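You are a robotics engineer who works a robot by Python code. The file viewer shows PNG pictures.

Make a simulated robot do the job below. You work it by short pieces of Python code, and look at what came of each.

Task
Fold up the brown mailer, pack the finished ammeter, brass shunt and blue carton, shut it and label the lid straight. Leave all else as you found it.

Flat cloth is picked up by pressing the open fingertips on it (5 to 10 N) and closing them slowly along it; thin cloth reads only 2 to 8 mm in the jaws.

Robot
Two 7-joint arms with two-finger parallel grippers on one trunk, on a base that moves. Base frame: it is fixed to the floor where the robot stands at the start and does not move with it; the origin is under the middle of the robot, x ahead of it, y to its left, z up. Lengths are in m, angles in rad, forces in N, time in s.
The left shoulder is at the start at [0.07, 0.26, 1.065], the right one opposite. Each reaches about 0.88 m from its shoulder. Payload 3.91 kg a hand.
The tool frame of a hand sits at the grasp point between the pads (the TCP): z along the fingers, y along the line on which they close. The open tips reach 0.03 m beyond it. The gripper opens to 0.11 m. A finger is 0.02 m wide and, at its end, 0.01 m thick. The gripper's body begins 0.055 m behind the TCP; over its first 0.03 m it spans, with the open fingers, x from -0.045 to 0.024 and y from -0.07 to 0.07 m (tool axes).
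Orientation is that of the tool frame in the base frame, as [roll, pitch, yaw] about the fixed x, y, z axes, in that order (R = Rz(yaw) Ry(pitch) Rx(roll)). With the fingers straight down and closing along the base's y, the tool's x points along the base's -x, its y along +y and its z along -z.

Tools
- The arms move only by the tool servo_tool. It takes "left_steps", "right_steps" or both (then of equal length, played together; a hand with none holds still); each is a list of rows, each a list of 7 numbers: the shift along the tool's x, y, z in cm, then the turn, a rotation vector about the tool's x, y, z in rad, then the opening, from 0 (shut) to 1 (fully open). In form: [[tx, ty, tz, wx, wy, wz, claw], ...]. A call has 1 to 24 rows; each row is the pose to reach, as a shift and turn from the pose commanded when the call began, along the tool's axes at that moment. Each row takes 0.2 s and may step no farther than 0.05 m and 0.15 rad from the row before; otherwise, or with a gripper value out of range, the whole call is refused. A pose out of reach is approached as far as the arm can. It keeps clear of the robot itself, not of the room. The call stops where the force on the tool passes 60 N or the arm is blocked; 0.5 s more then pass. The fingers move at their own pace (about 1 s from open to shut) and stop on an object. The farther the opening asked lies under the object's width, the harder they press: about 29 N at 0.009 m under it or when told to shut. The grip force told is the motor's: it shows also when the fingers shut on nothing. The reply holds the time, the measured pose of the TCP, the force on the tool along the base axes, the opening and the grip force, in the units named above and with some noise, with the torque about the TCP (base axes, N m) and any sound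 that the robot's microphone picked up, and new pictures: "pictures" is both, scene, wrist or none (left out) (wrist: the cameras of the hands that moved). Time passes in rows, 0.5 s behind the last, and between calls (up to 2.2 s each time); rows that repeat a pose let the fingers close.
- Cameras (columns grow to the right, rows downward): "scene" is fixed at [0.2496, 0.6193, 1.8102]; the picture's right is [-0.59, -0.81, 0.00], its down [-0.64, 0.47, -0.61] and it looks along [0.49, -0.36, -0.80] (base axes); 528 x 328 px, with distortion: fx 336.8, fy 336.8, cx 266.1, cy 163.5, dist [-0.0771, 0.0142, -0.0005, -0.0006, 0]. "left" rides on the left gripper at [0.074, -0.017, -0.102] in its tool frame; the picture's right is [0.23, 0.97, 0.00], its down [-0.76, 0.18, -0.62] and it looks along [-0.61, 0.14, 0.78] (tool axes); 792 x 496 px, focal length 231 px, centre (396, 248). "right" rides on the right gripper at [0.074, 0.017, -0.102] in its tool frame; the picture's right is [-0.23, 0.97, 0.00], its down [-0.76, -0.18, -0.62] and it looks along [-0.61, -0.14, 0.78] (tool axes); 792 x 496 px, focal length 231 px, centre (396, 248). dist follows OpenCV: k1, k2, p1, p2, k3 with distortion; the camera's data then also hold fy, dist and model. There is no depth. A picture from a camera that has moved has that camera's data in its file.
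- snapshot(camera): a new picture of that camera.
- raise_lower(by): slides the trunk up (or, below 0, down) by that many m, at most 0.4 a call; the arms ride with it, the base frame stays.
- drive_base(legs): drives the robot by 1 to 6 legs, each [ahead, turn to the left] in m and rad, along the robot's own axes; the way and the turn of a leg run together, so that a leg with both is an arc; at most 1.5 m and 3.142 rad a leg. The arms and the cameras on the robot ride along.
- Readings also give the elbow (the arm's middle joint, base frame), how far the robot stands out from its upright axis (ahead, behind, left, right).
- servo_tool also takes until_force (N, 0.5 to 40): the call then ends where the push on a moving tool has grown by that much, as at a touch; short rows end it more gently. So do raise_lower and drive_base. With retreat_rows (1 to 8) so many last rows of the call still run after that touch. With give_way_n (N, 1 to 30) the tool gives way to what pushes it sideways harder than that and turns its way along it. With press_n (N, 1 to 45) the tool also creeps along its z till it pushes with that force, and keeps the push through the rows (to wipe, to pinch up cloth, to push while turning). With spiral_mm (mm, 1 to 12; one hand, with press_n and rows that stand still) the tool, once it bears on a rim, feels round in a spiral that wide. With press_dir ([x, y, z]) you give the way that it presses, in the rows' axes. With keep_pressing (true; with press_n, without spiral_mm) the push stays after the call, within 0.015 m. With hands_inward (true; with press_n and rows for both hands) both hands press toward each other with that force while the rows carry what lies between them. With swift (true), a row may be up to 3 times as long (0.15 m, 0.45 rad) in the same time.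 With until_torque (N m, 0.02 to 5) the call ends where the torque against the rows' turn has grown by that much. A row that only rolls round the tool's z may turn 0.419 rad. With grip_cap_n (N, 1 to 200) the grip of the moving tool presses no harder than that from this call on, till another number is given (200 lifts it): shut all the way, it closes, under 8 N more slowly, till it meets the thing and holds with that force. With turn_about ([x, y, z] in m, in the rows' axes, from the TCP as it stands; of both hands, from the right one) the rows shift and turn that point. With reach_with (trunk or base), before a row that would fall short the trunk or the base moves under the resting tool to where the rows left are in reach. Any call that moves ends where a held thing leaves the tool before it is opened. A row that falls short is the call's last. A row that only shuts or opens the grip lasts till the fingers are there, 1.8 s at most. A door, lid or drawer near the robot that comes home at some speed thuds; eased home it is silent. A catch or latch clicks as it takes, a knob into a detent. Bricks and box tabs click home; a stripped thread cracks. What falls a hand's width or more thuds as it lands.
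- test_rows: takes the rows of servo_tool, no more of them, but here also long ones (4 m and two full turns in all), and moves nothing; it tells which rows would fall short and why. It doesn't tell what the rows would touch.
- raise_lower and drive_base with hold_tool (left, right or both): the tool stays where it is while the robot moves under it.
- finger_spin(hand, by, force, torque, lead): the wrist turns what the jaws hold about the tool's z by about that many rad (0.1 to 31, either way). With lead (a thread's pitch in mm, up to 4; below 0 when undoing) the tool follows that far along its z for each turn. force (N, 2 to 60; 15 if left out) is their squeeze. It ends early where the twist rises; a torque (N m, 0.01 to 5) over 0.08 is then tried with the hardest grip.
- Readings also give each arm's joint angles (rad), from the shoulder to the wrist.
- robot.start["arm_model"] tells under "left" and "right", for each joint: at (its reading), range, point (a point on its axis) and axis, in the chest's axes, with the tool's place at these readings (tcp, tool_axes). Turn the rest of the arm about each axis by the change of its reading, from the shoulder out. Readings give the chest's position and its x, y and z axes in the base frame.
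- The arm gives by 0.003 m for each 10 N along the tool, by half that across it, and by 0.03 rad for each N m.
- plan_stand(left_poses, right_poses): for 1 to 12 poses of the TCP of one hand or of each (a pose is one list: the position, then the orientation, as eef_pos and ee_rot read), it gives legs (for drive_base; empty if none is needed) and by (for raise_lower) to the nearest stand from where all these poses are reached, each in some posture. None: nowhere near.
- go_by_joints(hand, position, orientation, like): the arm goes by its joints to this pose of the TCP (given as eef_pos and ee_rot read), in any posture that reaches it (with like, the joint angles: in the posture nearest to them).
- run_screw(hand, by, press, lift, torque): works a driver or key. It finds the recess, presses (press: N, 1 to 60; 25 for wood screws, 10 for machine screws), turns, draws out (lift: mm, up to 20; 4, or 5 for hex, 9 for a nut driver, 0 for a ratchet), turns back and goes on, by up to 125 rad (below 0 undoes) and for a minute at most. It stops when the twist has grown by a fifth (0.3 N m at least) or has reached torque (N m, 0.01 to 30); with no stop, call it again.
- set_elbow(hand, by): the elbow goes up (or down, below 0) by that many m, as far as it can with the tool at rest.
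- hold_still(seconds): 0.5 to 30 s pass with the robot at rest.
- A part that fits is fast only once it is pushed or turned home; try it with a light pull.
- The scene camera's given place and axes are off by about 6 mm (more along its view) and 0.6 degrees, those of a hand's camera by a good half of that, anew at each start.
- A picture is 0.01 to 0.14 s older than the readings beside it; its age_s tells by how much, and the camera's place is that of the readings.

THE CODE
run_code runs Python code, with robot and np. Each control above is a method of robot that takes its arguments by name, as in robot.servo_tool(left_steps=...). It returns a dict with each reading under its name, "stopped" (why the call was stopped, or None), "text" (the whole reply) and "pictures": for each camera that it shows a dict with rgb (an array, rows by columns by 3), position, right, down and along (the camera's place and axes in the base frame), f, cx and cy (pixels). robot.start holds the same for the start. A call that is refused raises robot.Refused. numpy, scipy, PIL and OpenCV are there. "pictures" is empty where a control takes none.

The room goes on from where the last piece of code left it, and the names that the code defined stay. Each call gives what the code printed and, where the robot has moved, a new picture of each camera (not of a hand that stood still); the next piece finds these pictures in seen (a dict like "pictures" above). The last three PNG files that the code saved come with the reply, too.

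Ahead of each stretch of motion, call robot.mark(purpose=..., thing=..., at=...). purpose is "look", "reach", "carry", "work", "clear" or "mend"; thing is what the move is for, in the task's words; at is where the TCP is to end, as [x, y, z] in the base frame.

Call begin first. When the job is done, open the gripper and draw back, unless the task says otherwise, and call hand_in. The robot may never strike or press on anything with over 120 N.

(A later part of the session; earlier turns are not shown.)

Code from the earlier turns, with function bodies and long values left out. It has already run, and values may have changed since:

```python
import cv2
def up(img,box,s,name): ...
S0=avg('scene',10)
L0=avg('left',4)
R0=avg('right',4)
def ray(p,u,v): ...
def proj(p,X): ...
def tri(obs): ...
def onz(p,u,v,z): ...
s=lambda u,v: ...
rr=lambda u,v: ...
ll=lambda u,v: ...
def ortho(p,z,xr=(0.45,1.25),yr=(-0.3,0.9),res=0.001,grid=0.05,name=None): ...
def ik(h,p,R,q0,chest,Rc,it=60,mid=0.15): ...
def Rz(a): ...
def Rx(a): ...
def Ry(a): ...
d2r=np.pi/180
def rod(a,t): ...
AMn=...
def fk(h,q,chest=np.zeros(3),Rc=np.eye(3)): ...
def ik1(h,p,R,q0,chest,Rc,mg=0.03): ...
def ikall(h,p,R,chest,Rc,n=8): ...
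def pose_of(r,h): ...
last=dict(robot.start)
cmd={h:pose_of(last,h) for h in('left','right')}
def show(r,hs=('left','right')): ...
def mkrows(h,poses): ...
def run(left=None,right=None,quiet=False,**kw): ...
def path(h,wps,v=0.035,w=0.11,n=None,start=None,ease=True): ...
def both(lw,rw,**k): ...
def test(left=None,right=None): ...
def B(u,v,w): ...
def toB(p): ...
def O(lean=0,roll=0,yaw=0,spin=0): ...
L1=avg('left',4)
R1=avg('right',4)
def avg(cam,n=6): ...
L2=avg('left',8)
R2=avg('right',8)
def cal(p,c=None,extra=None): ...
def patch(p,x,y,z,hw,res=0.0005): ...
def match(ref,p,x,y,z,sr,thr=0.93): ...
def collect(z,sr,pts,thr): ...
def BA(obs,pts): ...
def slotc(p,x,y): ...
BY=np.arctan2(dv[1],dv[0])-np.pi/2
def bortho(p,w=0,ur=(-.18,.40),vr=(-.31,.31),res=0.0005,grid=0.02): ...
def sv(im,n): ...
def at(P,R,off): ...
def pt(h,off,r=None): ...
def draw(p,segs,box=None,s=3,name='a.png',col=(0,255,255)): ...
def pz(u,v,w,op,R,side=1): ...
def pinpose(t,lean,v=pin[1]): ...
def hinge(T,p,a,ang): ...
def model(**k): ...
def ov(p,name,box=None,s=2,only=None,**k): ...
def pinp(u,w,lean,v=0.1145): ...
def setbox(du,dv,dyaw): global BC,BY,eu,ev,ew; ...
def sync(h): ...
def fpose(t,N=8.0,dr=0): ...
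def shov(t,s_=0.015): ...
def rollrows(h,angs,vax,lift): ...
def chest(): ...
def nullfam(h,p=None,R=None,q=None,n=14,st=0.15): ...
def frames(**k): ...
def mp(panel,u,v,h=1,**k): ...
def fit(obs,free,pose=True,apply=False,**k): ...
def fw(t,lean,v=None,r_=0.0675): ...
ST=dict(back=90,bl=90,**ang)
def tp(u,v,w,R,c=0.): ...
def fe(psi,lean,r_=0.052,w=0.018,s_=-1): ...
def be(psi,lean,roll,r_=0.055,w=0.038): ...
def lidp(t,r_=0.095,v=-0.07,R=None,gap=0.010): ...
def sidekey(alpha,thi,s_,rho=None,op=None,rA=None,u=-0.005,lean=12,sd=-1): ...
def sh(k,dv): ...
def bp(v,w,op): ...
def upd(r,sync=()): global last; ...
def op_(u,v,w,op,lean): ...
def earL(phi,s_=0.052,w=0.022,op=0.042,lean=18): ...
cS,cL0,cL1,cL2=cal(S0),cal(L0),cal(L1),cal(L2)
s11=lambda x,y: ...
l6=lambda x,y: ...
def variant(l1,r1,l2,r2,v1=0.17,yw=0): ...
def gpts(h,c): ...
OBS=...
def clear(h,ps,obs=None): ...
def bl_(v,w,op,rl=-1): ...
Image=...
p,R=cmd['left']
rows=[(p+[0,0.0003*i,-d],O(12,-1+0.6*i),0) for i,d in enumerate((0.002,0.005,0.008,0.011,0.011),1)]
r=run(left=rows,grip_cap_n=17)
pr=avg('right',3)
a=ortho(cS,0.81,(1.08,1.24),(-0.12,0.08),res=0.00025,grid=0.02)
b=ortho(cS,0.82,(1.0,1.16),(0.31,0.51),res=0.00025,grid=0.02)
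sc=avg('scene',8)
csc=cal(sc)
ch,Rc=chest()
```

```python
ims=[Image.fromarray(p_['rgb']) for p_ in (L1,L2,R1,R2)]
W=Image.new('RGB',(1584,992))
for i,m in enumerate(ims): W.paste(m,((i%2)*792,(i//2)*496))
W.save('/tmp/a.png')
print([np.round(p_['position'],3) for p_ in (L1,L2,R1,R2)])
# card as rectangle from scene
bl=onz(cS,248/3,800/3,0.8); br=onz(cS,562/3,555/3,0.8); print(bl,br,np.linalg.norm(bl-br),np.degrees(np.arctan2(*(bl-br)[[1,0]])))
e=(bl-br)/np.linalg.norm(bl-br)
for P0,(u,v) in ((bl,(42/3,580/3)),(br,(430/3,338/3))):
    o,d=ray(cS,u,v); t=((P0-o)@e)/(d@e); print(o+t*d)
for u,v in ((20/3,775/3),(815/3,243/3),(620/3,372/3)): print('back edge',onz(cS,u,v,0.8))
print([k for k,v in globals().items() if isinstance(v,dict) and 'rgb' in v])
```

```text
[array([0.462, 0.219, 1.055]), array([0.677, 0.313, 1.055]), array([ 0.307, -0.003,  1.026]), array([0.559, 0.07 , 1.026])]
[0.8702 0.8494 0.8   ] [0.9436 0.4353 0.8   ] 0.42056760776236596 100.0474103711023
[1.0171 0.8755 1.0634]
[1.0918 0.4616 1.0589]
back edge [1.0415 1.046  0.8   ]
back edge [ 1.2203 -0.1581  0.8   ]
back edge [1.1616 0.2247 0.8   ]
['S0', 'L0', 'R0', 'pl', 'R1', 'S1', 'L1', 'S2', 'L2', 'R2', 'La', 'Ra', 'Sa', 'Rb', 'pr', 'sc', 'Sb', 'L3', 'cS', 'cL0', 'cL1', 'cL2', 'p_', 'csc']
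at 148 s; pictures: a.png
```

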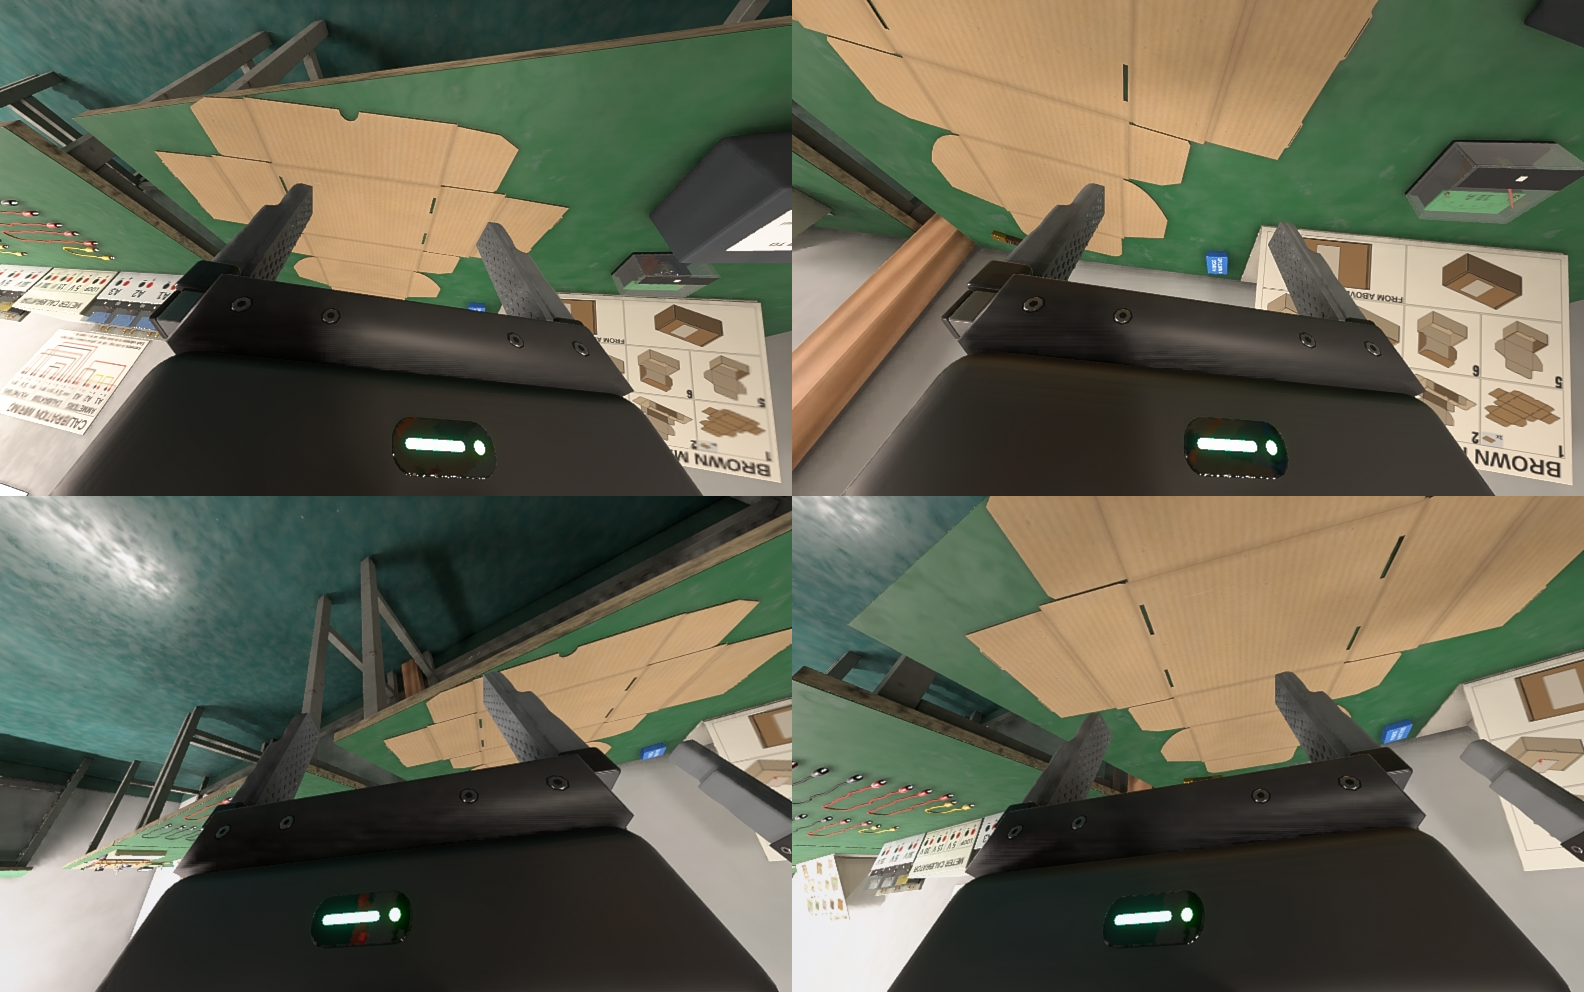

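```python
im=csc['rgb'].astype(np.float32)/255; im=(np.clip(im**0.6,0,1)*255).astype(np.uint8)
big=cv2.resize(im,None,fx=3,fy=3,interpolation=cv2.INTER_LANCZOS4)
bx,by,bh=last['robot x, y, heading']
for z,col in ((0.0,(255,0,0)),(0.25,(255,255,0)),(0.35,(0,255,255))):
    X=np.array([[bx+0.28*np.cos(t),by+0.28*np.sin(t),z] for t in np.linspace(0,6.29,60)])
    cv2.polylines(big,[np.round(proj(csc,X)*3).astype(np.int32)],False,col,1)
X=np.array([[bx,by,z] for z in np.arange(0,1.5,0.1)])
for z,q in zip(X[:,2],proj(csc,X)*3): cv2.circle(big,(int(q[0]),int(q[1])),3,(255,0,255),-1); cv2.putText(big,'%.1f'%z,(int(q[0])+4,int(q[1])),0,0.5,(255,0,255),1)
Image.fromarray(big).save('/tmp/a.png')
print(robot.start['text'][:1500])
```

```text
clock: 0.0
left_eef_pos: [0.3853, 0.5028, 1.0497]
left_ee_rot: [-3.141, 0.001, 3.141]
left_wrist_force: [-0.1, -0.7, -0.3]
left_moment: [-0.02, -0.02, 0.04]
left_width: 0.1099
left_gripper_force: 0.1
left_joint angles: [-0.119, 2.367, 0.164, 1.918, -1.237, 0.728, 2.164]
left_elbow: [0.1319, 0.5216, 1.3354]
right_eef_pos: [0.556, -0.4136, 1.058]
right_ee_rot: [-3.141, 0.0, -3.141]
right_wrist_force: [-0.1, 0.3, 0.1]
right_moment: [-0.01, -0.01, 0.01]
right_width: 0.1097
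right_gripper_force: 0.0
right_joint angles: [2.276, -0.098, 1.998, 1.306, 1.461, 0.763, -2.665]
right_elbow: [0.3695, -0.2498, 1.302]
trunk travel left (down, up): [-0.575, 0.365]
robot x, y, heading: [-0.0026, 0.0009, 0.004]
stands out: [0.61, 0.284, 0.602, 0.496]
chest position: [0.0005, 0.0001, 1.0656]
chest axes: [[1.0, 0.0, -0.0002], [0.0, 1.0, -0.0001], [0.0002, 0.0001, 1.0]]
at 148 s; pictures: a.png
```

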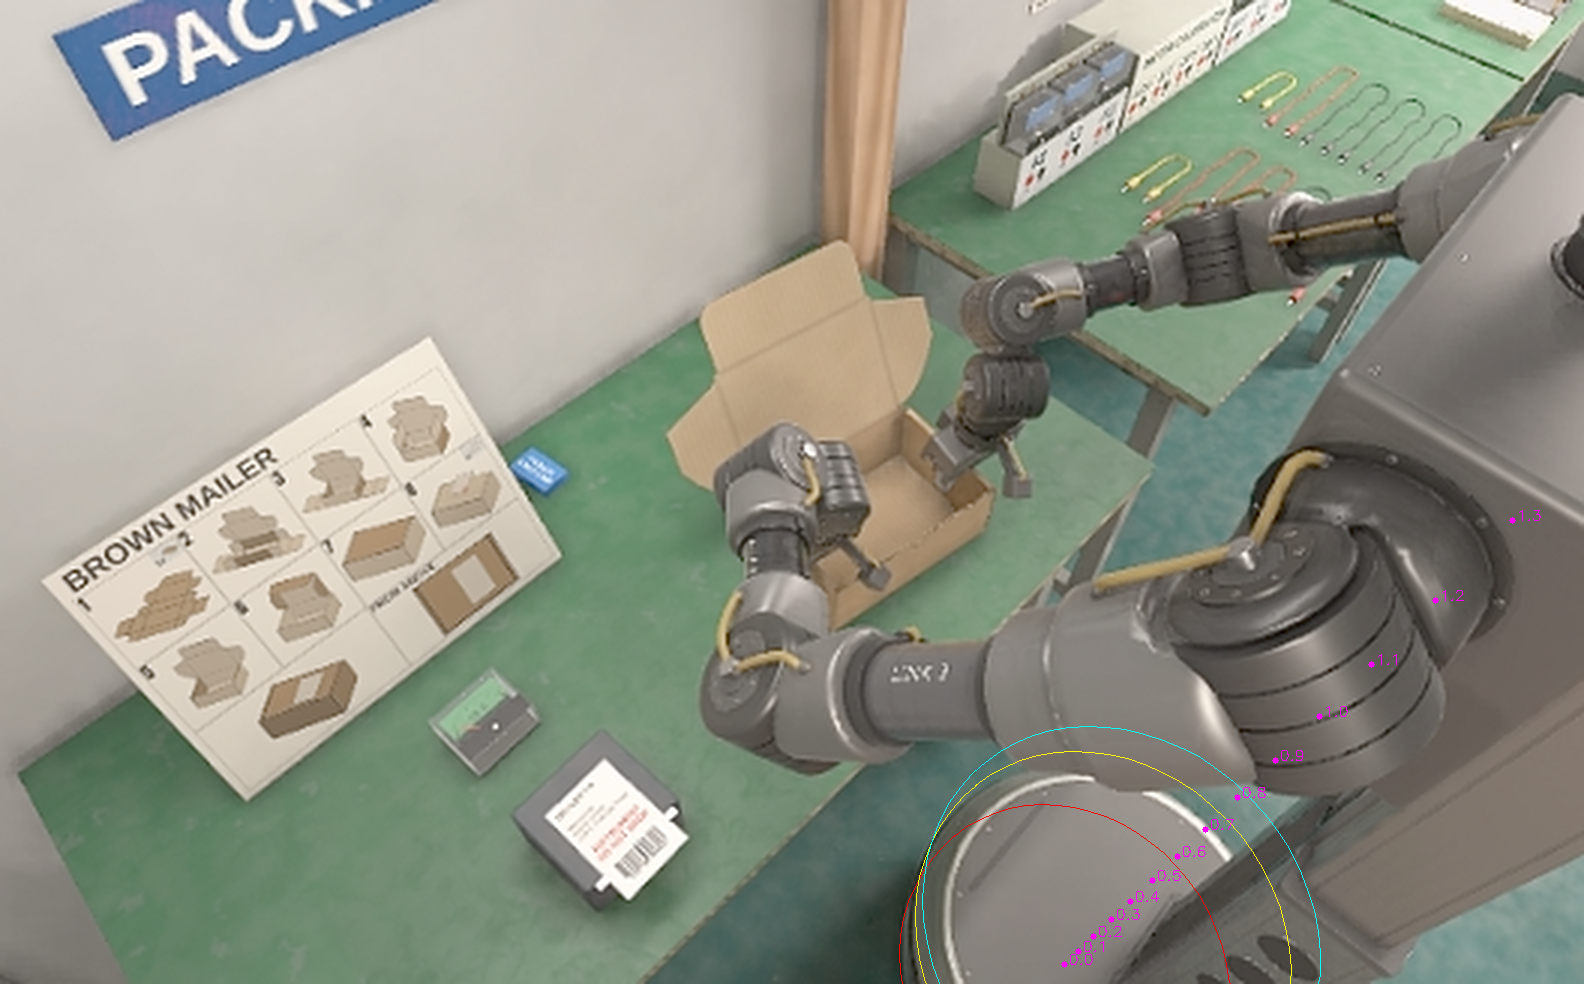

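```python
def c_(p,cam): q=dict(p); q['cam']=cam; return cal(q)
cR0,cR1,cR2=[c_(p,'right') for p in (R0,R1,R2)]
print('leg',[onz(p,u,v,0).round(3) for p,u,v in((cS,988/3,718/3),(cL0,234,126),(cR0,449,103),(cR1,369,61),(cL1,322,22))])
a=cv2.resize(S0['rgb'][0:40,320:380],None,fx=12,fy=12,interpolation=cv2.INTER_LANCZOS4)
b=cv2.resize(L1['rgb'][310:430,60:200],None,fx=4,fy=4,interpolation=cv2.INTER_LANCZOS4)
Image.fromarray(np.hstack([a,b])).save('/tmp/a.png')
up(L2['rgb'],(160,200,500,330),4,'/tmp/b.png')
up(R2['rgb'],(560,170,760,290),6,'/tmp/c.png')
```

```text
leg [array([ 0.671, -0.183,  0.   ]), array([ 0.676, -0.181,  0.   ]), array([ 0.662, -0.203,  0.   ]), array([ 0.666, -0.177,  0.   ]), array([ 0.666, -0.185,  0.   ])]
at 148 s; pictures: a.png, b.png, c.png
```

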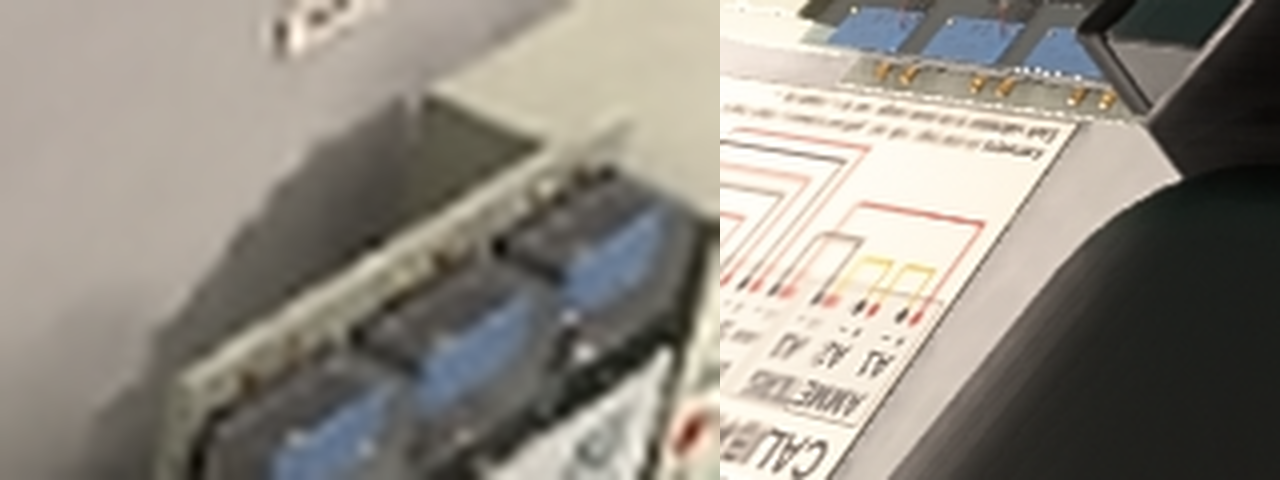

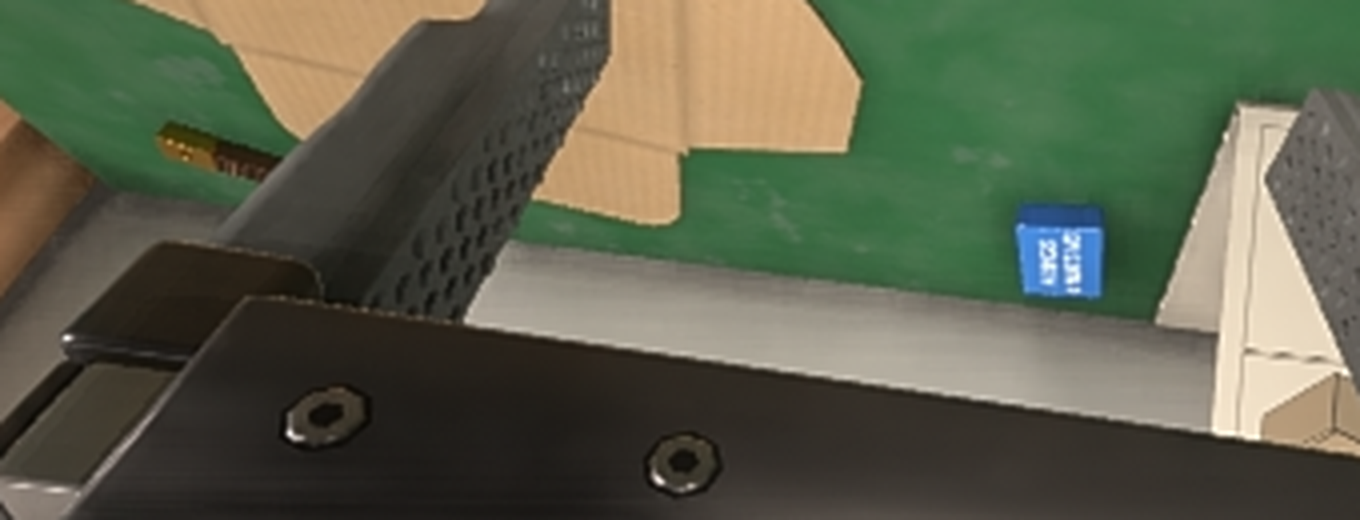

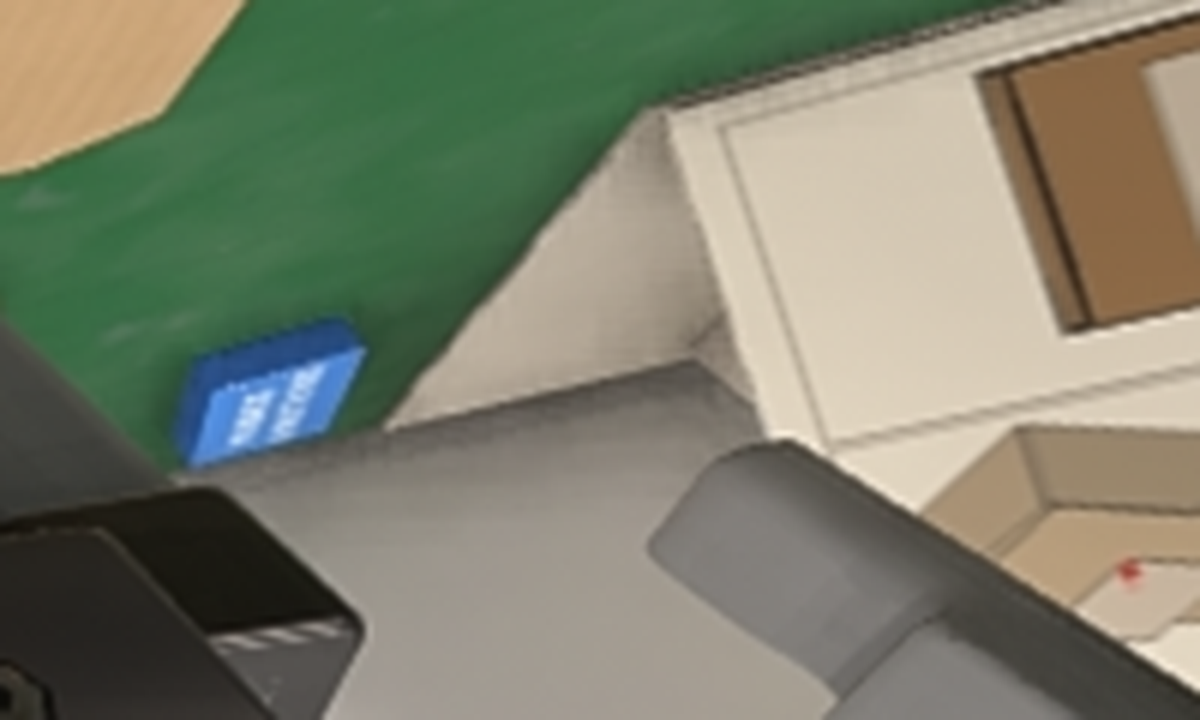

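```python
X,e_=tri([(cS,343.2,5.2),(cL1,149.5,340.8)]); print('poster',X,e_)
hd=np.radians(8.45); n_=np.array([np.cos(hd),np.sin(hd),0]); print('wall behind table edge by',(X-np.array([1.2203,-0.1581,0.8]))@n_)
for hd_ in (8.45,9.5): 
    n2=np.array([np.cos(hd_*d2r),np.sin(hd_*d2r),0]); print(hd_,(X-np.array([1.146,-0.026,0.8]))@n2)
C_=[]
for o in ([(csc,189.4,157.1),(cL2,414.25,255.5),(cR2,594.5,235.5)],[(csc,181.6,164.25),(cL2,435.75,256.75),(cR2,621,227.8)],[(csc,169.9,155.6),(cL2,435.25,274.25)],[(csc,177.4,148.9),(cL2,416.25,273.25),(cR2,591.5,248)]):
    X,e_=tri(o); C_.append(X); print(X,e_)
C_=np.array(C_); print(C_.mean(0),np.linalg.norm(np.diff(np.r_[C_,C_[:1]],axis=0),axis=1),np.degrees(np.arctan2(*(C_[2]+C_[3]-C_[0]-C_[1])[[1,0]])))
print('carton bottom',onz(cL2,160+1020/4,200+205/4,0.8),onz(cL2,160+1101/4,200+207/4,0.8),onz(cR2,560+198/6,170+355/6,0.8),onz(cR2,560+345/6,170+317/6,0.8))
print('plate',onz(cR2,560+383/6,170+430/6,0.802),onz(cL2,160+1157/4,200+322/4,0.802),onz(cL2,160+1238/4,200+102/4,0.8))
print('back edge L2',onz(cL2,160+110/4,200+192/4,0.8),onz(cL2,160+520/4,200+240/4,0.8),onz(cL2,160+1100/4,200+314/4,0.8))
up(L2['rgb'],(190,222,240,252),20,'/tmp/a.png')
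up(R2['rgb'],(380,272,440,296),20,'/tmp/b.png')
for h in ('left','right'):
    m=AMn[h]; print(h,m['rg'].round(2).tolist())
P=AMn['right']['pt']; print(P.round(3),AMn['right']['tcp'],AMn['right']['at'])
```

```text
poster [ 1.3162 -0.6803  0.9706] [0.0005, 0.0005]
wall behind table edge by 0.018107146298823405
8.45 0.07218897774346923
9.5 0.05985844312048176
[1.0415 0.3701 0.8118] [0.0003, 0.0009, 0.0007]
[1.0293 0.4095 0.8122] [0.0004, 0.0005, 0.0003]
[1.0903 0.4266 0.8139] [0.0002, 0.0002]
[1.1023 0.3886 0.8137] [0.0008, 0.0004, 0.0004]
[1.0658 0.3987 0.8129] [0.0413 0.0634 0.0399 0.0636] 16.309953367183756
carton bottom [1.0427 0.3713 0.8   ] [1.0309 0.4081 0.8   ] [1.0379 0.3711 0.8   ] [1.031  0.4107 0.8   ]
plate [1.128  0.4695 0.802 ] [1.1257 0.4695 0.802 ] [0.9421 0.437  0.8   ]
back edge L2 [ 1.2257 -0.1615  0.8   ] [1.1823 0.0998 0.8   ] [1.1331 0.4386 0.8   ]
left [[-1.15, 2.97], [-0.4, 2.57], [-2.57, 2.57], [0.03, 2.51], [-1.47, 1.47], [-2.01, 2.01], [-3.0, 3.0]]
right [[-1.15, 2.97], [-0.4, 2.57], [-2.57, 2.57], [0.03, 2.51], [-1.47, 1.47], [-2.01, 2.01], [-3.0, 3.0]]
[[ 0.07  -0.188  0.   ]
 [ 0.07  -0.26   0.   ]
 [ 0.156 -0.249  0.073]
 [ 0.367 -0.251  0.236]
 [ 0.508 -0.438  0.239]
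 [ 0.556 -0.413  0.183]
 [ 0.556 -0.413  0.128]] [ 0.5561 -0.4132 -0.0069] [ 2.2763 -0.0979  1.9989  1.305   1.46    0.762  -2.6646]
at 148 s; pictures: a.png, b.png
```

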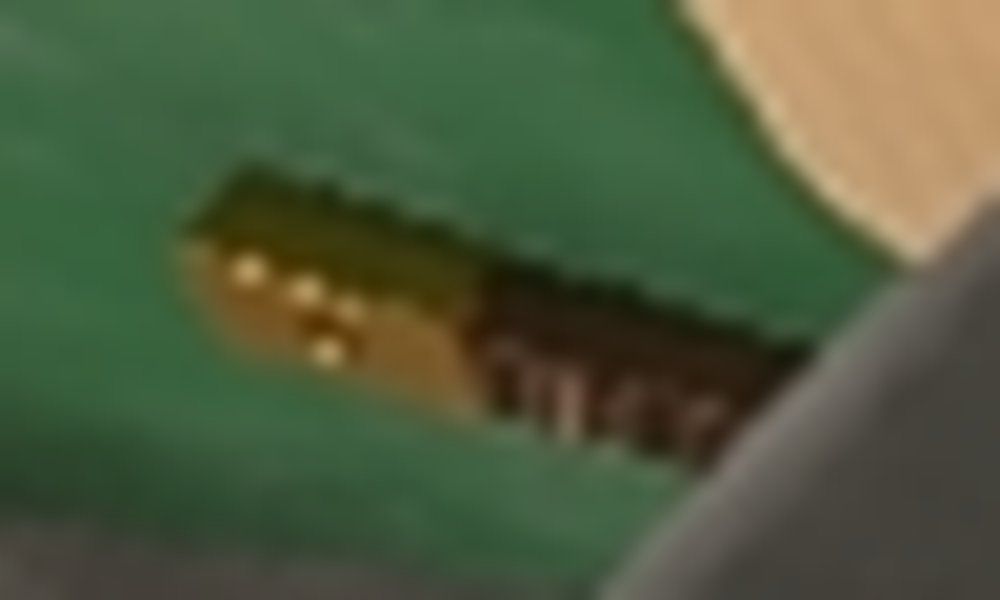

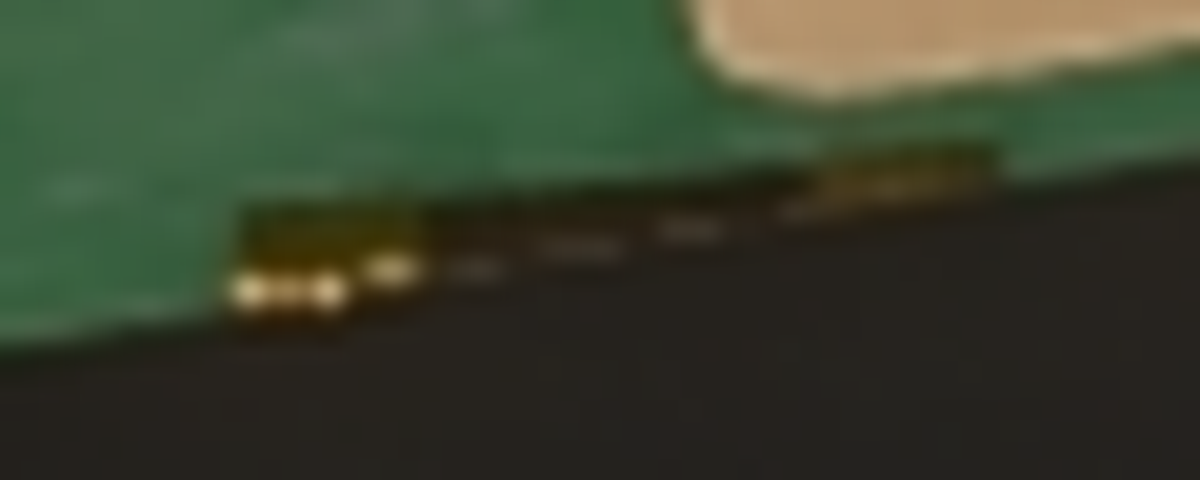

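```python
a1=onz(cR2,380+240/20,272+205/20,0.8); a2=onz(cR2,380+1000/20,272+145/20,0.8); print(a1,a2,np.linalg.norm(a1-a2))
print('L2 bottom near right',onz(cL2,190+245/20,222+165/20,0.8),'block end',onz(cL2,190+490/20,222+255/20,0.8))
for o in ([(cL2,199,234.25),(cS,270.5,97.5),(cR2,391.8,286.5)],[(cL2,190+322/20,222+338/20),(cS,238+562/20,85+237/20)],[(cL2,190+235/20,222+352/20),(cS,238+610/20,85+195/20)],[(cR2,380+1000/20,272+178/20),(cS,238+190/20,85+392/20)]):
    print(tri(o))
for z in (0.812,):
    print([onz(cS,238+u/20,85+v/20,z).round(4) for u,v in((160,325),(190,392),(650,250),(610,195),(232,332),(562,237))])
# post: edges from scene and L2
def plane(p,a,b):
    o,d1=ray(p,*a); _,d2=ray(p,*b); n=np.cross(d1,d2); return n/np.linalg.norm(n),o
print('post at table height (scene)',[onz(cS,u/3,v/3,0.8).round(3) for u,v in((822,245),(880,280))])
print('post (L2)',[onz(cL2,u,v,0.8).round(3) for u,v in((146,215),(183,246))])
up(L2['rgb'],(0,180,260,496),3,'/tmp/a.png'); up(S0['rgb'],(255,0,325,125),8,'/tmp/b.png')
```

```text
[ 1.1223 -0.0712  0.8   ] [1.1497 0.0271 0.8   ] 0.10211937165149754
L2 bottom near right [ 1.1247 -0.0732  0.8   ] block end [ 1.1335 -0.052   0.8   ]
(array([ 1.1238, -0.0744,  0.8114]), [0.0014, 0.0026, 0.0013])
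(array([ 1.1377, -0.0643,  0.8118]), [0.0005, 0.0005])
(array([ 1.1449, -0.0802,  0.8108]), [0.0017, 0.0017])
(array([1.1526, 0.0258, 0.8039]), [0.0005, 0.0005])
[array([1.1668, 0.0231, 0.812 ]), array([1.1457, 0.0299, 0.812 ]), array([ 1.1232, -0.0768,  0.812 ]), array([ 1.1426, -0.0806,  0.812 ]), array([1.1557, 0.0119, 0.812 ]), array([ 1.1379, -0.0638,  0.812 ])]
post at table height (scene) [array([ 1.21 , -0.164,  0.8  ]), array([ 1.095, -0.185,  0.8  ])]
post (L2) [array([ 1.108, -0.177,  0.8  ]), array([ 1.219, -0.169,  0.8  ])]
at 148 s; pictures: a.png, b.png
```

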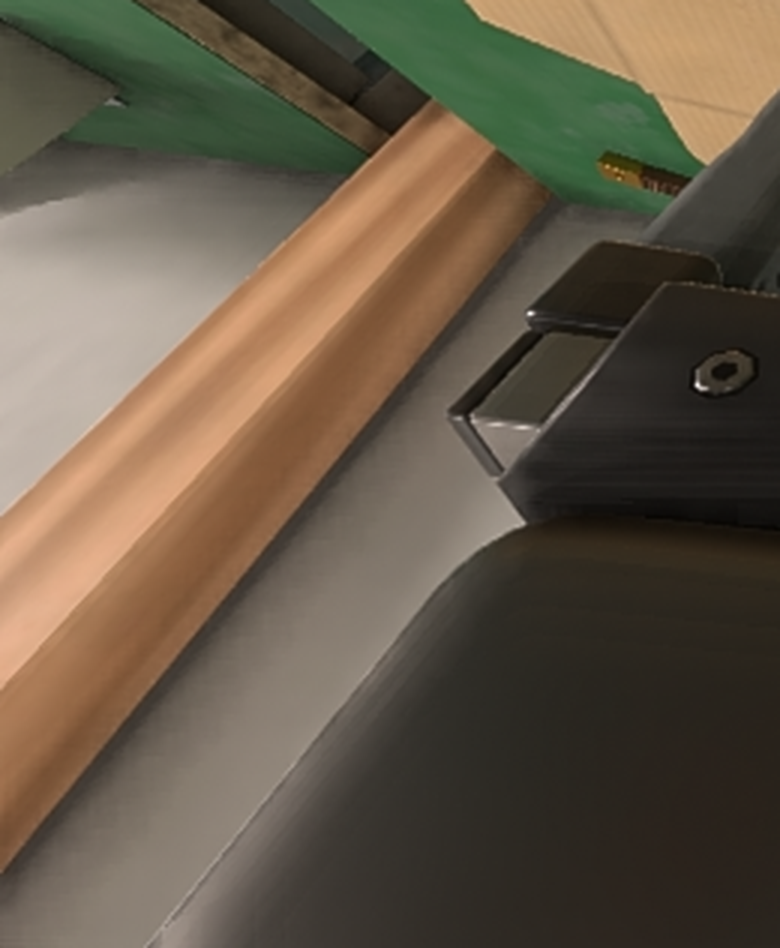

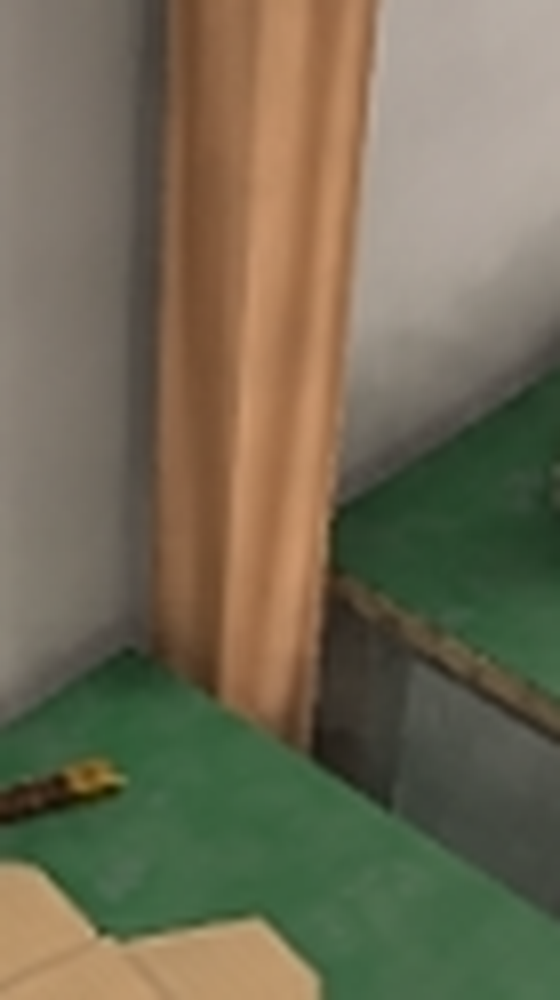

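```python
pl_,_=pose_of(last,'left'); pr_,_=pose_of(last,'right')
print('walls',toB(pl_),toB(pr_))
def OW(lean,roll,yaw,spin=0): return O(lean,roll,yaw-BY/d2r,spin)
def arc(x,y,h,legs):
    for a_,t_ in legs:
        ch_=a_*(np.sinc(t_/2/np.pi)); x+=ch_*np.cos(h+t_/2); y+=ch_*np.sin(h+t_/2); h+=t_
    return x,y,h
SH=np.array([1.146,-0.026,0.806]); CT=np.array([1.066,0.3987,0.8065]); AM=np.array([0.7925,0.6087,0.82])
def tipat(P,R): return at(P,R,(0,0,0.026))
T_={'shunt':('right',tipat(SH,OW(22,0,-14)),OW(22,0,-14)),'carton':('left',tipat(CT,OW(22,4,22)),OW(22,4,22)),'meter':('left',tipat(AM,OW(8,0,13)),OW(8,0,13)),
 'pS':('right',tipat(B(0.056,0.007,0.008),O(14)),O(14)),'pSup':('right',tipat(B(0.02,0.007,0.16),O(14)),O(14)),'pM':('left',tipat(B(-0.012,0.047,0.02),O(8)),O(8)),'pMup':('left',tipat(B(-0.012,0.047,0.14),O(8)),O(8)),'pC':('left',tipat(B(-0.0,-0.045,0.008),O(14)),O(14))}
qn=np.array([0.6,0.3,-0.5,1.5,-0.3,-1.3,0.6])
x0,y0,h0=last['robot x, y, heading']
for legs in ([(0.15,0.3)],[(0.16,0.22)],[(0.09,0.55),(0.11,-0.45)],[(0.11,0.7),(0.12,-0.62)]):
    x,y,h=arc(x0,y0,h0,legs)
    print(legs,np.round([x,y,h],3),'leg clear %.3f'%(np.hypot(x-0.668,y+0.18)-0.29))
    for z in (1.33,1.25,1.17):
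        o=[]
        for n,(hh,p,R) in T_.items():
            q,e,mg,pts=ik1(hh,p,R,np.array(last[hh+'_joint angles']),np.array([x,y,z]),Rz(h)); o.append('%s %.0f/%.2f/%.2f'%(n,e*1e3,mg,q[3]))
        print('  ',z,' | '.join(o))
```

```text
walls [-0.0078  0.1221  0.0492] [-0.012  -0.1072  0.0539]
[(0.15, 0.3)] [0.402 0.069 0.469] leg clear 0.074
   1.33 shunt 0/0.72/1.18 | carton 32/0.06/0.19 | meter 0/0.42/1.20 | pS 62/0.03/1.78 | pSup 169/0.03/2.20 | pM 0/0.08/1.63 | pMup 36/0.03/1.79 | pC 0/0.04/1.38
   1.25 shunt 0/0.23/1.27 | carton 3/0.04/0.23 | meter 0/0.37/1.41 | pS 114/0.03/1.97 | pSup 212/0.03/2.25 | pM 22/0.03/1.75 | pMup 57/0.03/1.84 | pC 26/0.03/1.56
   1.17 shunt 0/0.03/1.45 | carton 0/0.15/0.54 | meter 0/0.34/1.55 | pS 160/0.03/2.10 | pSup 235/0.03/1.90 | pM 48/0.03/1.82 | pMup 67/0.03/1.84 | pC 57/0.03/1.63
[(0.16, 0.22)] [0.413 0.066 0.389] leg clear 0.064
   1.33 shunt 0/0.74/1.13 | carton 6/0.13/0.21 | meter 0/0.43/1.35 | pS 61/0.03/1.71 | pSup 169/0.03/2.13 | pM 3/0.03/1.71 | pMup 56/0.03/1.87 | pC 1/0.03/1.49
   1.25 shunt 0/0.22/1.21 | carton 0/0.29/0.61 | meter 0/0.37/1.55 | pS 114/0.03/1.90 | pSup 212/0.03/2.14 | pM 40/0.03/1.83 | pMup 78/0.03/1.91 | pC 44/0.03/1.60
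   1.17 shunt 0/0.03/1.40 | carton 0/0.30/0.76 | meter 0/0.33/1.68 | pS 160/0.03/2.02 | pSup 230/0.03/1.73 | pM 68/0.03/1.90 | pMup 89/0.03/1.90 | pC 77/0.03/1.66
[(0.09, 0.55), (0.11, -0.45)] [0.436 0.112 0.269] leg clear 0.083
   1.33 shunt 0/0.71/1.14 | carton 0/0.43/0.77 | meter 0/0.44/1.66 | pS 59/0.03/1.79 | pSup 165/0.03/2.21 | pM 34/0.03/1.71 | pMup 93/0.03/1.88 | pC 24/0.03/1.43
   1.25 shunt 0/0.23/1.24 | carton 0/0.41/1.03 | meter 0/0.36/1.85 | pS 110/0.03/1.98 | pSup 206/0.03/2.25 | pM 76/0.03/1.84 | pMup 120/0.03/1.90 | pC 72/0.03/1.55
   1.17 shunt 0/0.08/1.42 | carton 0/0.21/1.07 | meter 0/0.29/1.99 | pS 155/0.03/2.11 | pSup 228/0.03/1.97 | pM 108/0.03/1.90 | pMup 133/0.03/1.85 | pC 110/0.03/1.60
[(0.11, 0.7), (0.12, -0.62)] [0.454 0.138 0.249] leg clear 0.093
   1.33 shunt 0/0.72/1.23 | carton 0/0.45/0.92 | meter 0/0.43/1.79 | pS 61/0.03/1.88 | pSup 148/0.03/2.48 | pM 45/0.03/1.68 | pMup 108/0.03/1.85 | pC 30/0.03/1.38
   1.25 shunt 0/0.25/1.34 | carton 0/0.39/1.19 | meter 0/0.35/1.98 | pS 111/0.03/2.08 | pSup 187/0.03/2.48 | pM 89/0.03/1.81 | pMup 137/0.03/1.86 | pC 80/0.03/1.49
   1.17 shunt 0/0.06/1.51 | carton 0/0.20/1.21 | meter 0/0.28/2.12 | pS 156/0.03/2.23 | pSup 234/0.03/2.19 | pM 124/0.03/1.87 | pMup 150/0.03/1.79 | pC 120/0.03/1.53
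at 148 s; pictures: none, as the robot has not moved
```

```python
def best(hh,p,R,c,Rc,seeds=None):
    out=None
    for q0 in (seeds or [np.array(last[hh+'_joint angles']),qn,np.array([0.2,0.3,0.0,1.8,0,-1.0,0.3])]):
        q,e,mg,pts=ik1(hh,p,R,q0,c,Rc)
        sc_=(e<0.001)*min(mg,0.5)-e
        if out is None or sc_>out[0]: out=(sc_,q,e,mg,pts)
    return out[1:]
T_['shunt']=('right',tipat(SH,OW(28,0,-14)),OW(28,0,-14)); T_['carton']=('left',tipat(CT,OW(28,4,22)),OW(28,4,22))
for k,l in (('pS',12),('pSup',0),('pM',8),('pMup',0),('pC',14)):
    hh,p,R=T_[k]; P=p+R@[0,0,0.026]; T_[k]=(hh,tipat(P,O(l)),O(l))
for legs in ([(0.0,0.0)],[(0.06,0.0)],[(0.10,0.0)],[(0.08,0.1)],[(0.12,0.1)],[(0.05,0.5),(0.06,-0.5)],[(0.07,0.6),(0.07,-0.6)]):
    x,y,h=arc(x0,y0,h0,legs)
    print(legs,np.round([x,y,h],3),'leg clear %.3f'%(np.hypot(x-0.668,y+0.18)-0.29))
    for z in (1.39,1.32,1.25,1.18):
        o=[]
        for n,(hh,p,R) in T_.items():
            q,e,mg,pts=best(hh,p,R,np.array([x,y,z]),Rz(h)); o.append('%s %.0f/%.2f/%.2f'%(n,e*1e3,mg,q[3]))
        print('  ',z,' | '.join(o))
```

```text
[(0.0, 0.0)] [0.26  0.022 0.169] leg clear 0.165
   1.39 shunt 114/0.15/0.18 | carton 102/0.15/0.18 | meter 0/0.54/0.57 | pS 0/0.28/0.89 | pSup 0/0.03/1.41 | pM 0/0.33/1.37 | pMup 0/0.21/1.50 | pC 0/0.34/1.18
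   1.32 shunt 83/0.15/0.18 | carton 70/0.15/0.18 | meter 0/0.62/0.79 | pS 1/0.24/1.07 | pSup 23/0.03/1.17 | pM 0/0.28/1.50 | pMup 0/0.08/1.64 | pC 0/0.27/1.48
   1.25 shunt 58/0.15/0.18 | carton 44/0.15/0.18 | meter 0/0.37/0.93 | pS 0/0.21/1.40 | pSup 37/0.03/1.17 | pM 0/0.09/1.67 | pMup 0/0.03/1.72 | pC 0/0.18/1.63
   1.18 shunt 39/0.15/0.19 | carton 25/0.15/0.19 | meter 0/0.32/1.08 | pS 1/0.03/1.53 | pSup 41/0.03/1.17 | pM 1/0.03/1.77 | pMup 1/0.03/1.74 | pC 8/0.03/1.75
[(0.06, 0.0)] [0.319 0.032 0.169] leg clear 0.118
   1.39 shunt 66/0.15/0.18 | carton 53/0.15/0.18 | meter 0/0.51/0.85 | pS 0/0.33/1.20 | pSup 22/0.03/1.60 | pM 0/0.39/1.61 | pMup 0/0.03/1.72 | pC 0/0.38/1.41
   1.32 shunt 34/0.15/0.19 | carton 20/0.15/0.19 | meter 0/0.45/1.12 | pS 0/0.30/1.46 | pSup 65/0.03/1.27 | pM 0/0.18/1.79 | pMup 17/0.03/1.79 | pC 0/0.33/1.65
   1.25 shunt 8/0.16/0.20 | carton 0/0.42/0.46 | meter 0/0.38/1.30 | pS 0/0.11/1.62 | pSup 80/0.03/1.26 | pM 14/0.03/1.94 | pMup 32/0.03/1.83 | pC 0/0.11/1.80
   1.18 shunt 0/0.40/0.53 | carton 0/0.52/0.64 | meter 0/0.31/1.42 | pS 26/0.03/1.72 | pSup 84/0.03/1.25 | pM 38/0.03/1.89 | pMup 40/0.03/1.84 | pC 27/0.03/1.91
[(0.1, 0.0)] [0.358 0.039 0.169] leg clear 0.089
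   1.39 shunt 35/0.15/0.19 | carton 21/0.15/0.19 | meter 0/0.53/1.09 | pS 0/0.35/1.37 | pSup 33/0.03/1.73 | pM 0/0.38/1.71 | pMup 17/0.03/1.79 | pC 0/0.41/1.54
   1.32 shunt 2/0.21/0.25 | carton 0/0.49/0.54 | meter 0/0.46/1.32 | pS 0/0.27/1.58 | pSup 81/0.03/1.81 | pM 0/0.15/1.90 | pMup 42/0.03/1.86 | pC 0/0.29/1.75
   1.25 shunt 0/0.48/0.67 | carton 0/0.59/0.79 | meter 0/0.38/1.49 | pS 0/0.06/1.74 | pSup 108/0.03/1.33 | pM 20/0.03/2.05 | pMup 59/0.03/1.90 | pC 0/0.07/1.90
   1.18 shunt 0/0.50/0.83 | carton 0/0.57/0.95 | meter 0/0.30/1.60 | pS 39/0.03/1.83 | pSup 112/0.03/1.30 | pM 62/0.03/1.97 | pMup 67/0.03/1.91 | pC 36/0.03/2.01
[(0.08, 0.1)] [0.338 0.039 0.269] leg clear 0.106
   1.39 shunt 29/0.15/0.19 | carton 59/0.15/0.18 | meter 0/0.64/0.89 | pS 0/0.40/1.42 | pSup 36/0.03/1.77 | pM 0/0.35/1.58 | pMup 0/0.03/1.69 | pC 0/0.32/1.35
   1.32 shunt 0/0.39/0.42 | carton 26/0.15/0.19 | meter 0/0.43/1.11 | pS 0/0.26/1.63 | pSup 85/0.03/1.86 | pM 0/0.18/1.76 | pMup 13/0.03/1.75 | pC 0/0.30/1.61
   1.25 shunt 0/0.59/0.73 | carton 1/0.27/0.30 | meter 0/0.38/1.29 | pS 0/0.05/1.79 | pSup 112/0.03/1.39 | pM 12/0.03/1.91 | pMup 29/0.03/1.79 | pC 0/0.13/1.76
   1.18 shunt 0/0.60/0.90 | carton 0/0.39/0.59 | meter 0/0.33/1.42 | pS 42/0.03/1.88 | pSup 117/0.03/1.36 | pM 35/0.03/1.85 | pMup 36/0.03/1.80 | pC 23/0.03/1.87
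[(0.12, 0.1)] [0.377 0.048 0.269] leg clear 0.080
   1.39 shunt 0/0.32/0.36 | carton 27/0.15/0.19 | meter 0/0.51/1.08 | pS 0/0.44/1.55 | pSup 43/0.03/1.89 | pM 0/0.39/1.68 | pMup 14/0.03/1.75 | pC 0/0.36/1.49
   1.32 shunt 0/0.63/0.81 | carton 0/0.35/0.45 | meter 0/0.44/1.32 | pS 0/0.22/1.74 | pSup 92/0.03/1.99 | pM 0/0.16/1.87 | pMup 39/0.03/1.82 | pC 0/0.30/1.70
   1.25 shunt 0/0.64/1.02 | carton 0/0.47/0.72 | meter 0/0.38/1.49 | pS 5/0.03/1.90 | pSup 140/0.03/1.47 | pM 19/0.03/2.01 | pMup 56/0.03/1.86 | pC 0/0.09/1.86
   1.18 shunt 0/0.47/1.20 | carton 0/0.48/0.89 | meter 0/0.32/1.60 | pS 53/0.03/1.99 | pSup 145/0.03/1.41 | pM 60/0.03/1.92 | pMup 64/0.03/1.86 | pC 34/0.03/1.96
[(0.05, 0.5), (0.06, -0.5)] [0.359 0.066 0.169] leg clear 0.105
   1.39 shunt 27/0.15/0.19 | carton 19/0.15/0.19 | meter 0/0.52/1.18 | pS 0/0.40/1.46 | pSup 38/0.03/1.80 | pM 0/0.39/1.68 | pMup 22/0.03/1.73 | pC 0/0.37/1.48
   1.32 shunt 0/0.41/0.45 | carton 0/0.46/0.56 | meter 0/0.45/1.41 | pS 0/0.25/1.66 | pSup 87/0.03/1.90 | pM 0/0.16/1.87 | pMup 47/0.03/1.80 | pC 0/0.30/1.69
   1.25 shunt 0/0.54/0.74 | carton 0/0.56/0.80 | meter 0/0.37/1.57 | pS 0/0.04/1.82 | pSup 113/0.03/1.45 | pM 20/0.03/2.01 | pMup 64/0.03/1.83 | pC 0/0.08/1.85
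   1.18 shunt 0/0.54/0.91 | carton 0/0.53/0.97 | meter 0/0.30/1.68 | pS 44/0.03/1.91 | pSup 117/0.03/1.42 | pM 68/0.03/2.12 | pMup 73/0.03/1.83 | pC 34/0.03/1.95
[(0.07, 0.6), (0.07, -0.6)] [0.383 0.084 0.169] leg clear 0.099
   1.39 shunt 5/0.17/0.20 | carton 1/0.22/0.26 | meter 0/0.52/1.33 | pS 0/0.45/1.57 | pSup 45/0.03/1.91 | pM 0/0.37/1.71 | pMup 33/0.03/1.92 | pC 0/0.36/1.51
   1.32 shunt 0/0.56/0.72 | carton 0/0.54/0.76 | meter 0/0.45/1.54 | pS 0/0.23/1.76 | pSup 94/0.03/2.01 | pM 0/0.15/1.90 | pMup 64/0.03/1.80 | pC 0/0.28/1.71
   1.25 shunt 0/0.60/0.95 | carton 0/0.57/0.98 | meter 0/0.37/1.70 | pS 3/0.03/1.92 | pSup 131/0.03/1.57 | pM 22/0.03/2.05 | pMup 82/0.03/1.83 | pC 0/0.06/1.87
   1.18 shunt 0/0.54/1.12 | carton 0/0.50/1.15 | meter 0/0.29/1.82 | pS 51/0.03/2.02 | pSup 136/0.03/1.52 | pM 71/0.03/2.15 | pMup 92/0.03/1.82 | pC 39/0.03/1.97
at 148 s; pictures: none, as the robot has not moved
```

```python
print(ST)
import re
a=bortho(cS,0.001,(0.1,0.42),(-0.22,0.22),res=0.0005); Image.fromarray(a).save('/tmp/a.png')
```

```text
{'back': 85, 'bl': 90, 'front': 90, 'fr': 90, 'fl': 90, 'lid': -23, 'br': 90, 'orr': 90, 'sr': 90, 'ir': 90, 'ol': 90, 'sl': 42, 'il': 43}
at 148 s; pictures: a.png
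```

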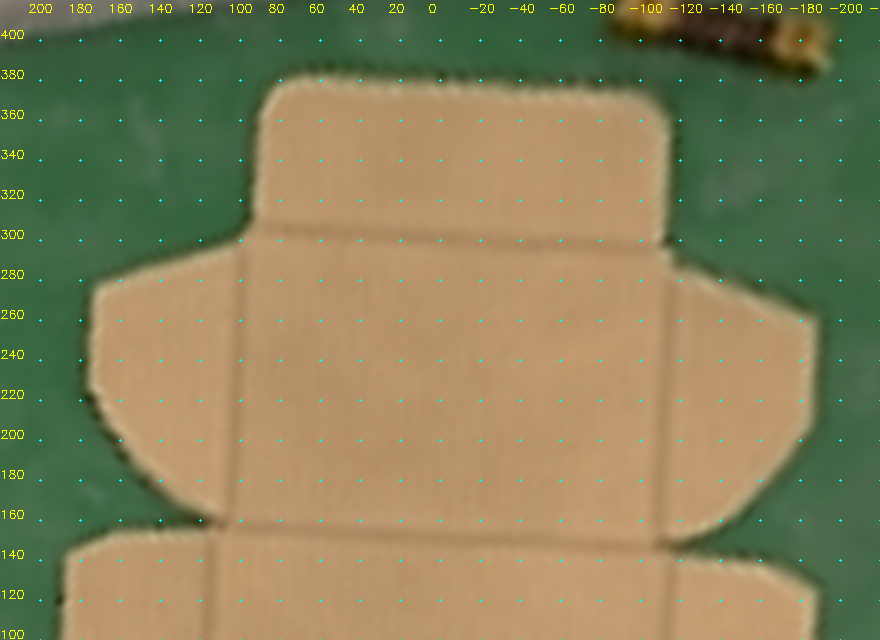

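```python
setbox(0,0.0075,0); ST.update(sl=90,il=90,back=88,lid=-26)
from scipy.spatial import cKDTree
def fill(P_,st=0.008):
    P_=np.array(P_[:-1]); c=P_.mean(0); out=[]
    for a,b in zip(P_,np.roll(P_,-1,0)):
        n1=int(max(np.linalg.norm(a-c),np.linalg.norm(b-c))/st)+2
        for t in np.linspace(0,1,n1):
            a1,b1=c+t*(a-c),c+t*(b-c); out+=list(np.linspace(a1,b1,int(np.linalg.norm(a1-b1)/st)+2))
    return np.array(out)
CARD=[np.array(x) for x in([0.8702,0.8494,0.8],[0.9426,0.4360,0.8],[1.0918,0.4616,1.0589],[1.0171,0.8755,1.0634])]; CARD.append(CARD[0])
WN=np.array([np.cos(8.7*d2r),np.sin(8.7*d2r),0]); WD=np.array([1.3162,-0.6803,0])@WN-0.002
def trees(**k):
    m=model(**{**ST,**k})
    return {'lid':cKDTree(np.vstack([fill(m[n]) for n in('lid','tuck','dl','dr')])),'walls':cKDTree(np.vstack([fill(m[n],0.004) for n in('front','back','ol','or','il','ir')])),'card':cKDTree(fill(CARD,0.005))}
def dense(h,c):
    G=gpts(h,c); sy=-1 if h=='left' else 1; o=c*0.055; yb=max(0.062,o+0.015)
    E=[(x,y,z) for x in np.linspace(-.045,.024,12) for y in np.linspace(-yb,yb,20) for z in(-.055,)]+[(x,y,z) for x in np.linspace(-.045,.024,12) for y in (-yb,yb) for z in np.linspace(-.055,-.1,8)]
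    return np.vstack([G,E])
def chk(h,ps,c=None,Rc=None,q0=None,tr=None,arm=True):
    tr=tr or trees(); out={}; 
    if c is None: c,Rc=chest()
    q=np.array(last[h+'_joint angles']) if q0 is None else q0
    def put(n,d,i):
        if n not in out or d<out[n][0]: out[n]=(round(float(d),3),i)
    for i,(p,R,cl) in enumerate(ps):
        X=dense(h,cl)@R.T+p; put('table',X[:,2].min()-0.8,i); put('wall',WD-(X@WN).max(),i)
        for n,t in tr.items(): put(n,t.query(X)[0].min(),i)
        for n,(c0,hs,yw) in OBS.items():
            d=np.abs((X-c0)@Rz(yw*d2r))-hs; put(n,(np.linalg.norm(np.maximum(d,0),axis=1)+np.minimum(d.max(1),0)).min(),i)
        if arm:
            q,e,mg,pts=ik1(h,p,R,q,c,Rc); put('-ik',-e,i); put('margin',mg,i)
            A=np.vstack([np.linspace(pts[k],pts[k+1],8) for k in(2,3,4,5)])
            for n in('lid','card'): put('arm-'+n,tr[n].query(A)[0].min()-0.055,i)
    print(h,{k:v for k,v in out.items() if v[0]<0.06 or k=='margin'}); return q
LEG=[(0.12,0.05)]; DZ=-0.085
x1,y1,h1=arc(x0,y0,h0,LEG); c0_,Rc0=chest(); c1=np.array([x1,y1,c0_[2]+DZ]); Rc1=Rz(h1); print(c1,h1,np.hypot(x1-0.668,y1+0.18)-0.29)
def pre(p,R): 
    Q=Rz(h0-h1); return Q@(np.array(p)-c1)+[x0,y0,c0_[2]],Q@R
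Lpost=(np.array([0.765,0.585,0.945]),OW(16,0,13),1.0); Rpost=(np.array([0.96,-0.165,0.97]),OW(28,0,-8),1.0)
Lpre=(*pre(*Lpost[:2]),1.0); Rpre=(*pre(*Rpost[:2]),1.0); print(Lpre[0],Rpre[0])
sync('left'); sync('right')
plm,Rlm=pose_of(last,'left'); prm,Rrm=pose_of(last,'right'); Z=np.array([0,0,1.])
lw=[(plm+0.03*Z,O(12),0.3),(plm+0.075*Z+[-0.005,0.005,0],O(13),0.36),((plm+Lpre[0])/2+[0,-0.03,0.06],OW(15,0,5),0.8),Lpre]
rw=[(prm+0.03*Z,O(12),0.3),(prm+0.07*Z+[-0.004,-0.006,0],O(13),0.36),(np.array([0.77,-0.13,1.01]),OW(20,0,-5),0.8),Rpre]
l0=[(plm,O(12),0.0),(plm,O(12),0.3)]; r0=[(prm,O(12),0.0),(prm,O(12),0.3)]
a=path('left',lw,start=l0[-1]); b=path('right',rw,start=r0[-1]); n=max(len(a),len(b))
PL=l0+path('left',lw,start=l0[-1],n=n); PR=r0+path('right',rw,start=r0[-1],n=n); print(len(PL))
ql=chk('left',PL[4:]); qr=chk('right',PR[4:]); test(left=PL,right=PR)
Rs=OW(28,0,-14); sh=tipat(SH,Rs)
ps=path('right',[(sh+[-0.045,-0.035,0.085],Rs,1),(sh-0.04*Rs[:,2],Rs,1),(sh,Rs,1)],start=Rpost); q=chk('right',[Rpost]+ps,c1,Rc1,qr); print(q.round(2),fk('right',q,c1,Rc1)[2].round(3))
```

```text
[0.3776 0.0448 1.3099] 0.21900000000000003 0.07723321061141025
[0.6738 0.5418 1.03  ] [ 0.831 -0.217  1.055]
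16
left {'walls': (0.013, 0), '-ik': (-0.0, 11), 'margin': (0.308, 3)}
right {'walls': (0.013, 0), '-ik': (-0.037, 4), 'margin': (0.03, 0)}
right hand would fall short: row 5, 6, 7, 8, 9, 10, 11, 12, 13, 14, 15, 16 (row 5: joint 5, 7 at its end (1 is at the shoulder); short by 0.006 m and 0.0 rad; another posture of the arm reaches the last pose; with reach_with the robot looks for a place from which the rows are in reach)
right {'table': (-0.002, 10), 'wall': (0.032, 10), 'lid': (0.019, 2), '-ik': (-0.014, 0), 'margin': (0.03, 0), 'arm-lid': (0.032, 10)}
[ 0.87  0.16 -0.74  0.74 -0.46 -1.05  1.44] [[ 0.487 -0.123  1.31 ]
 [ 0.502 -0.194  1.31 ]
 [ 0.59  -0.193  1.237]
 [ 0.806 -0.165  1.083]
 [ 1.007 -0.06   1.027]
 [ 1.048 -0.001  0.997]
 [ 1.073 -0.008  0.948]]
at 148 s; pictures: scene
```

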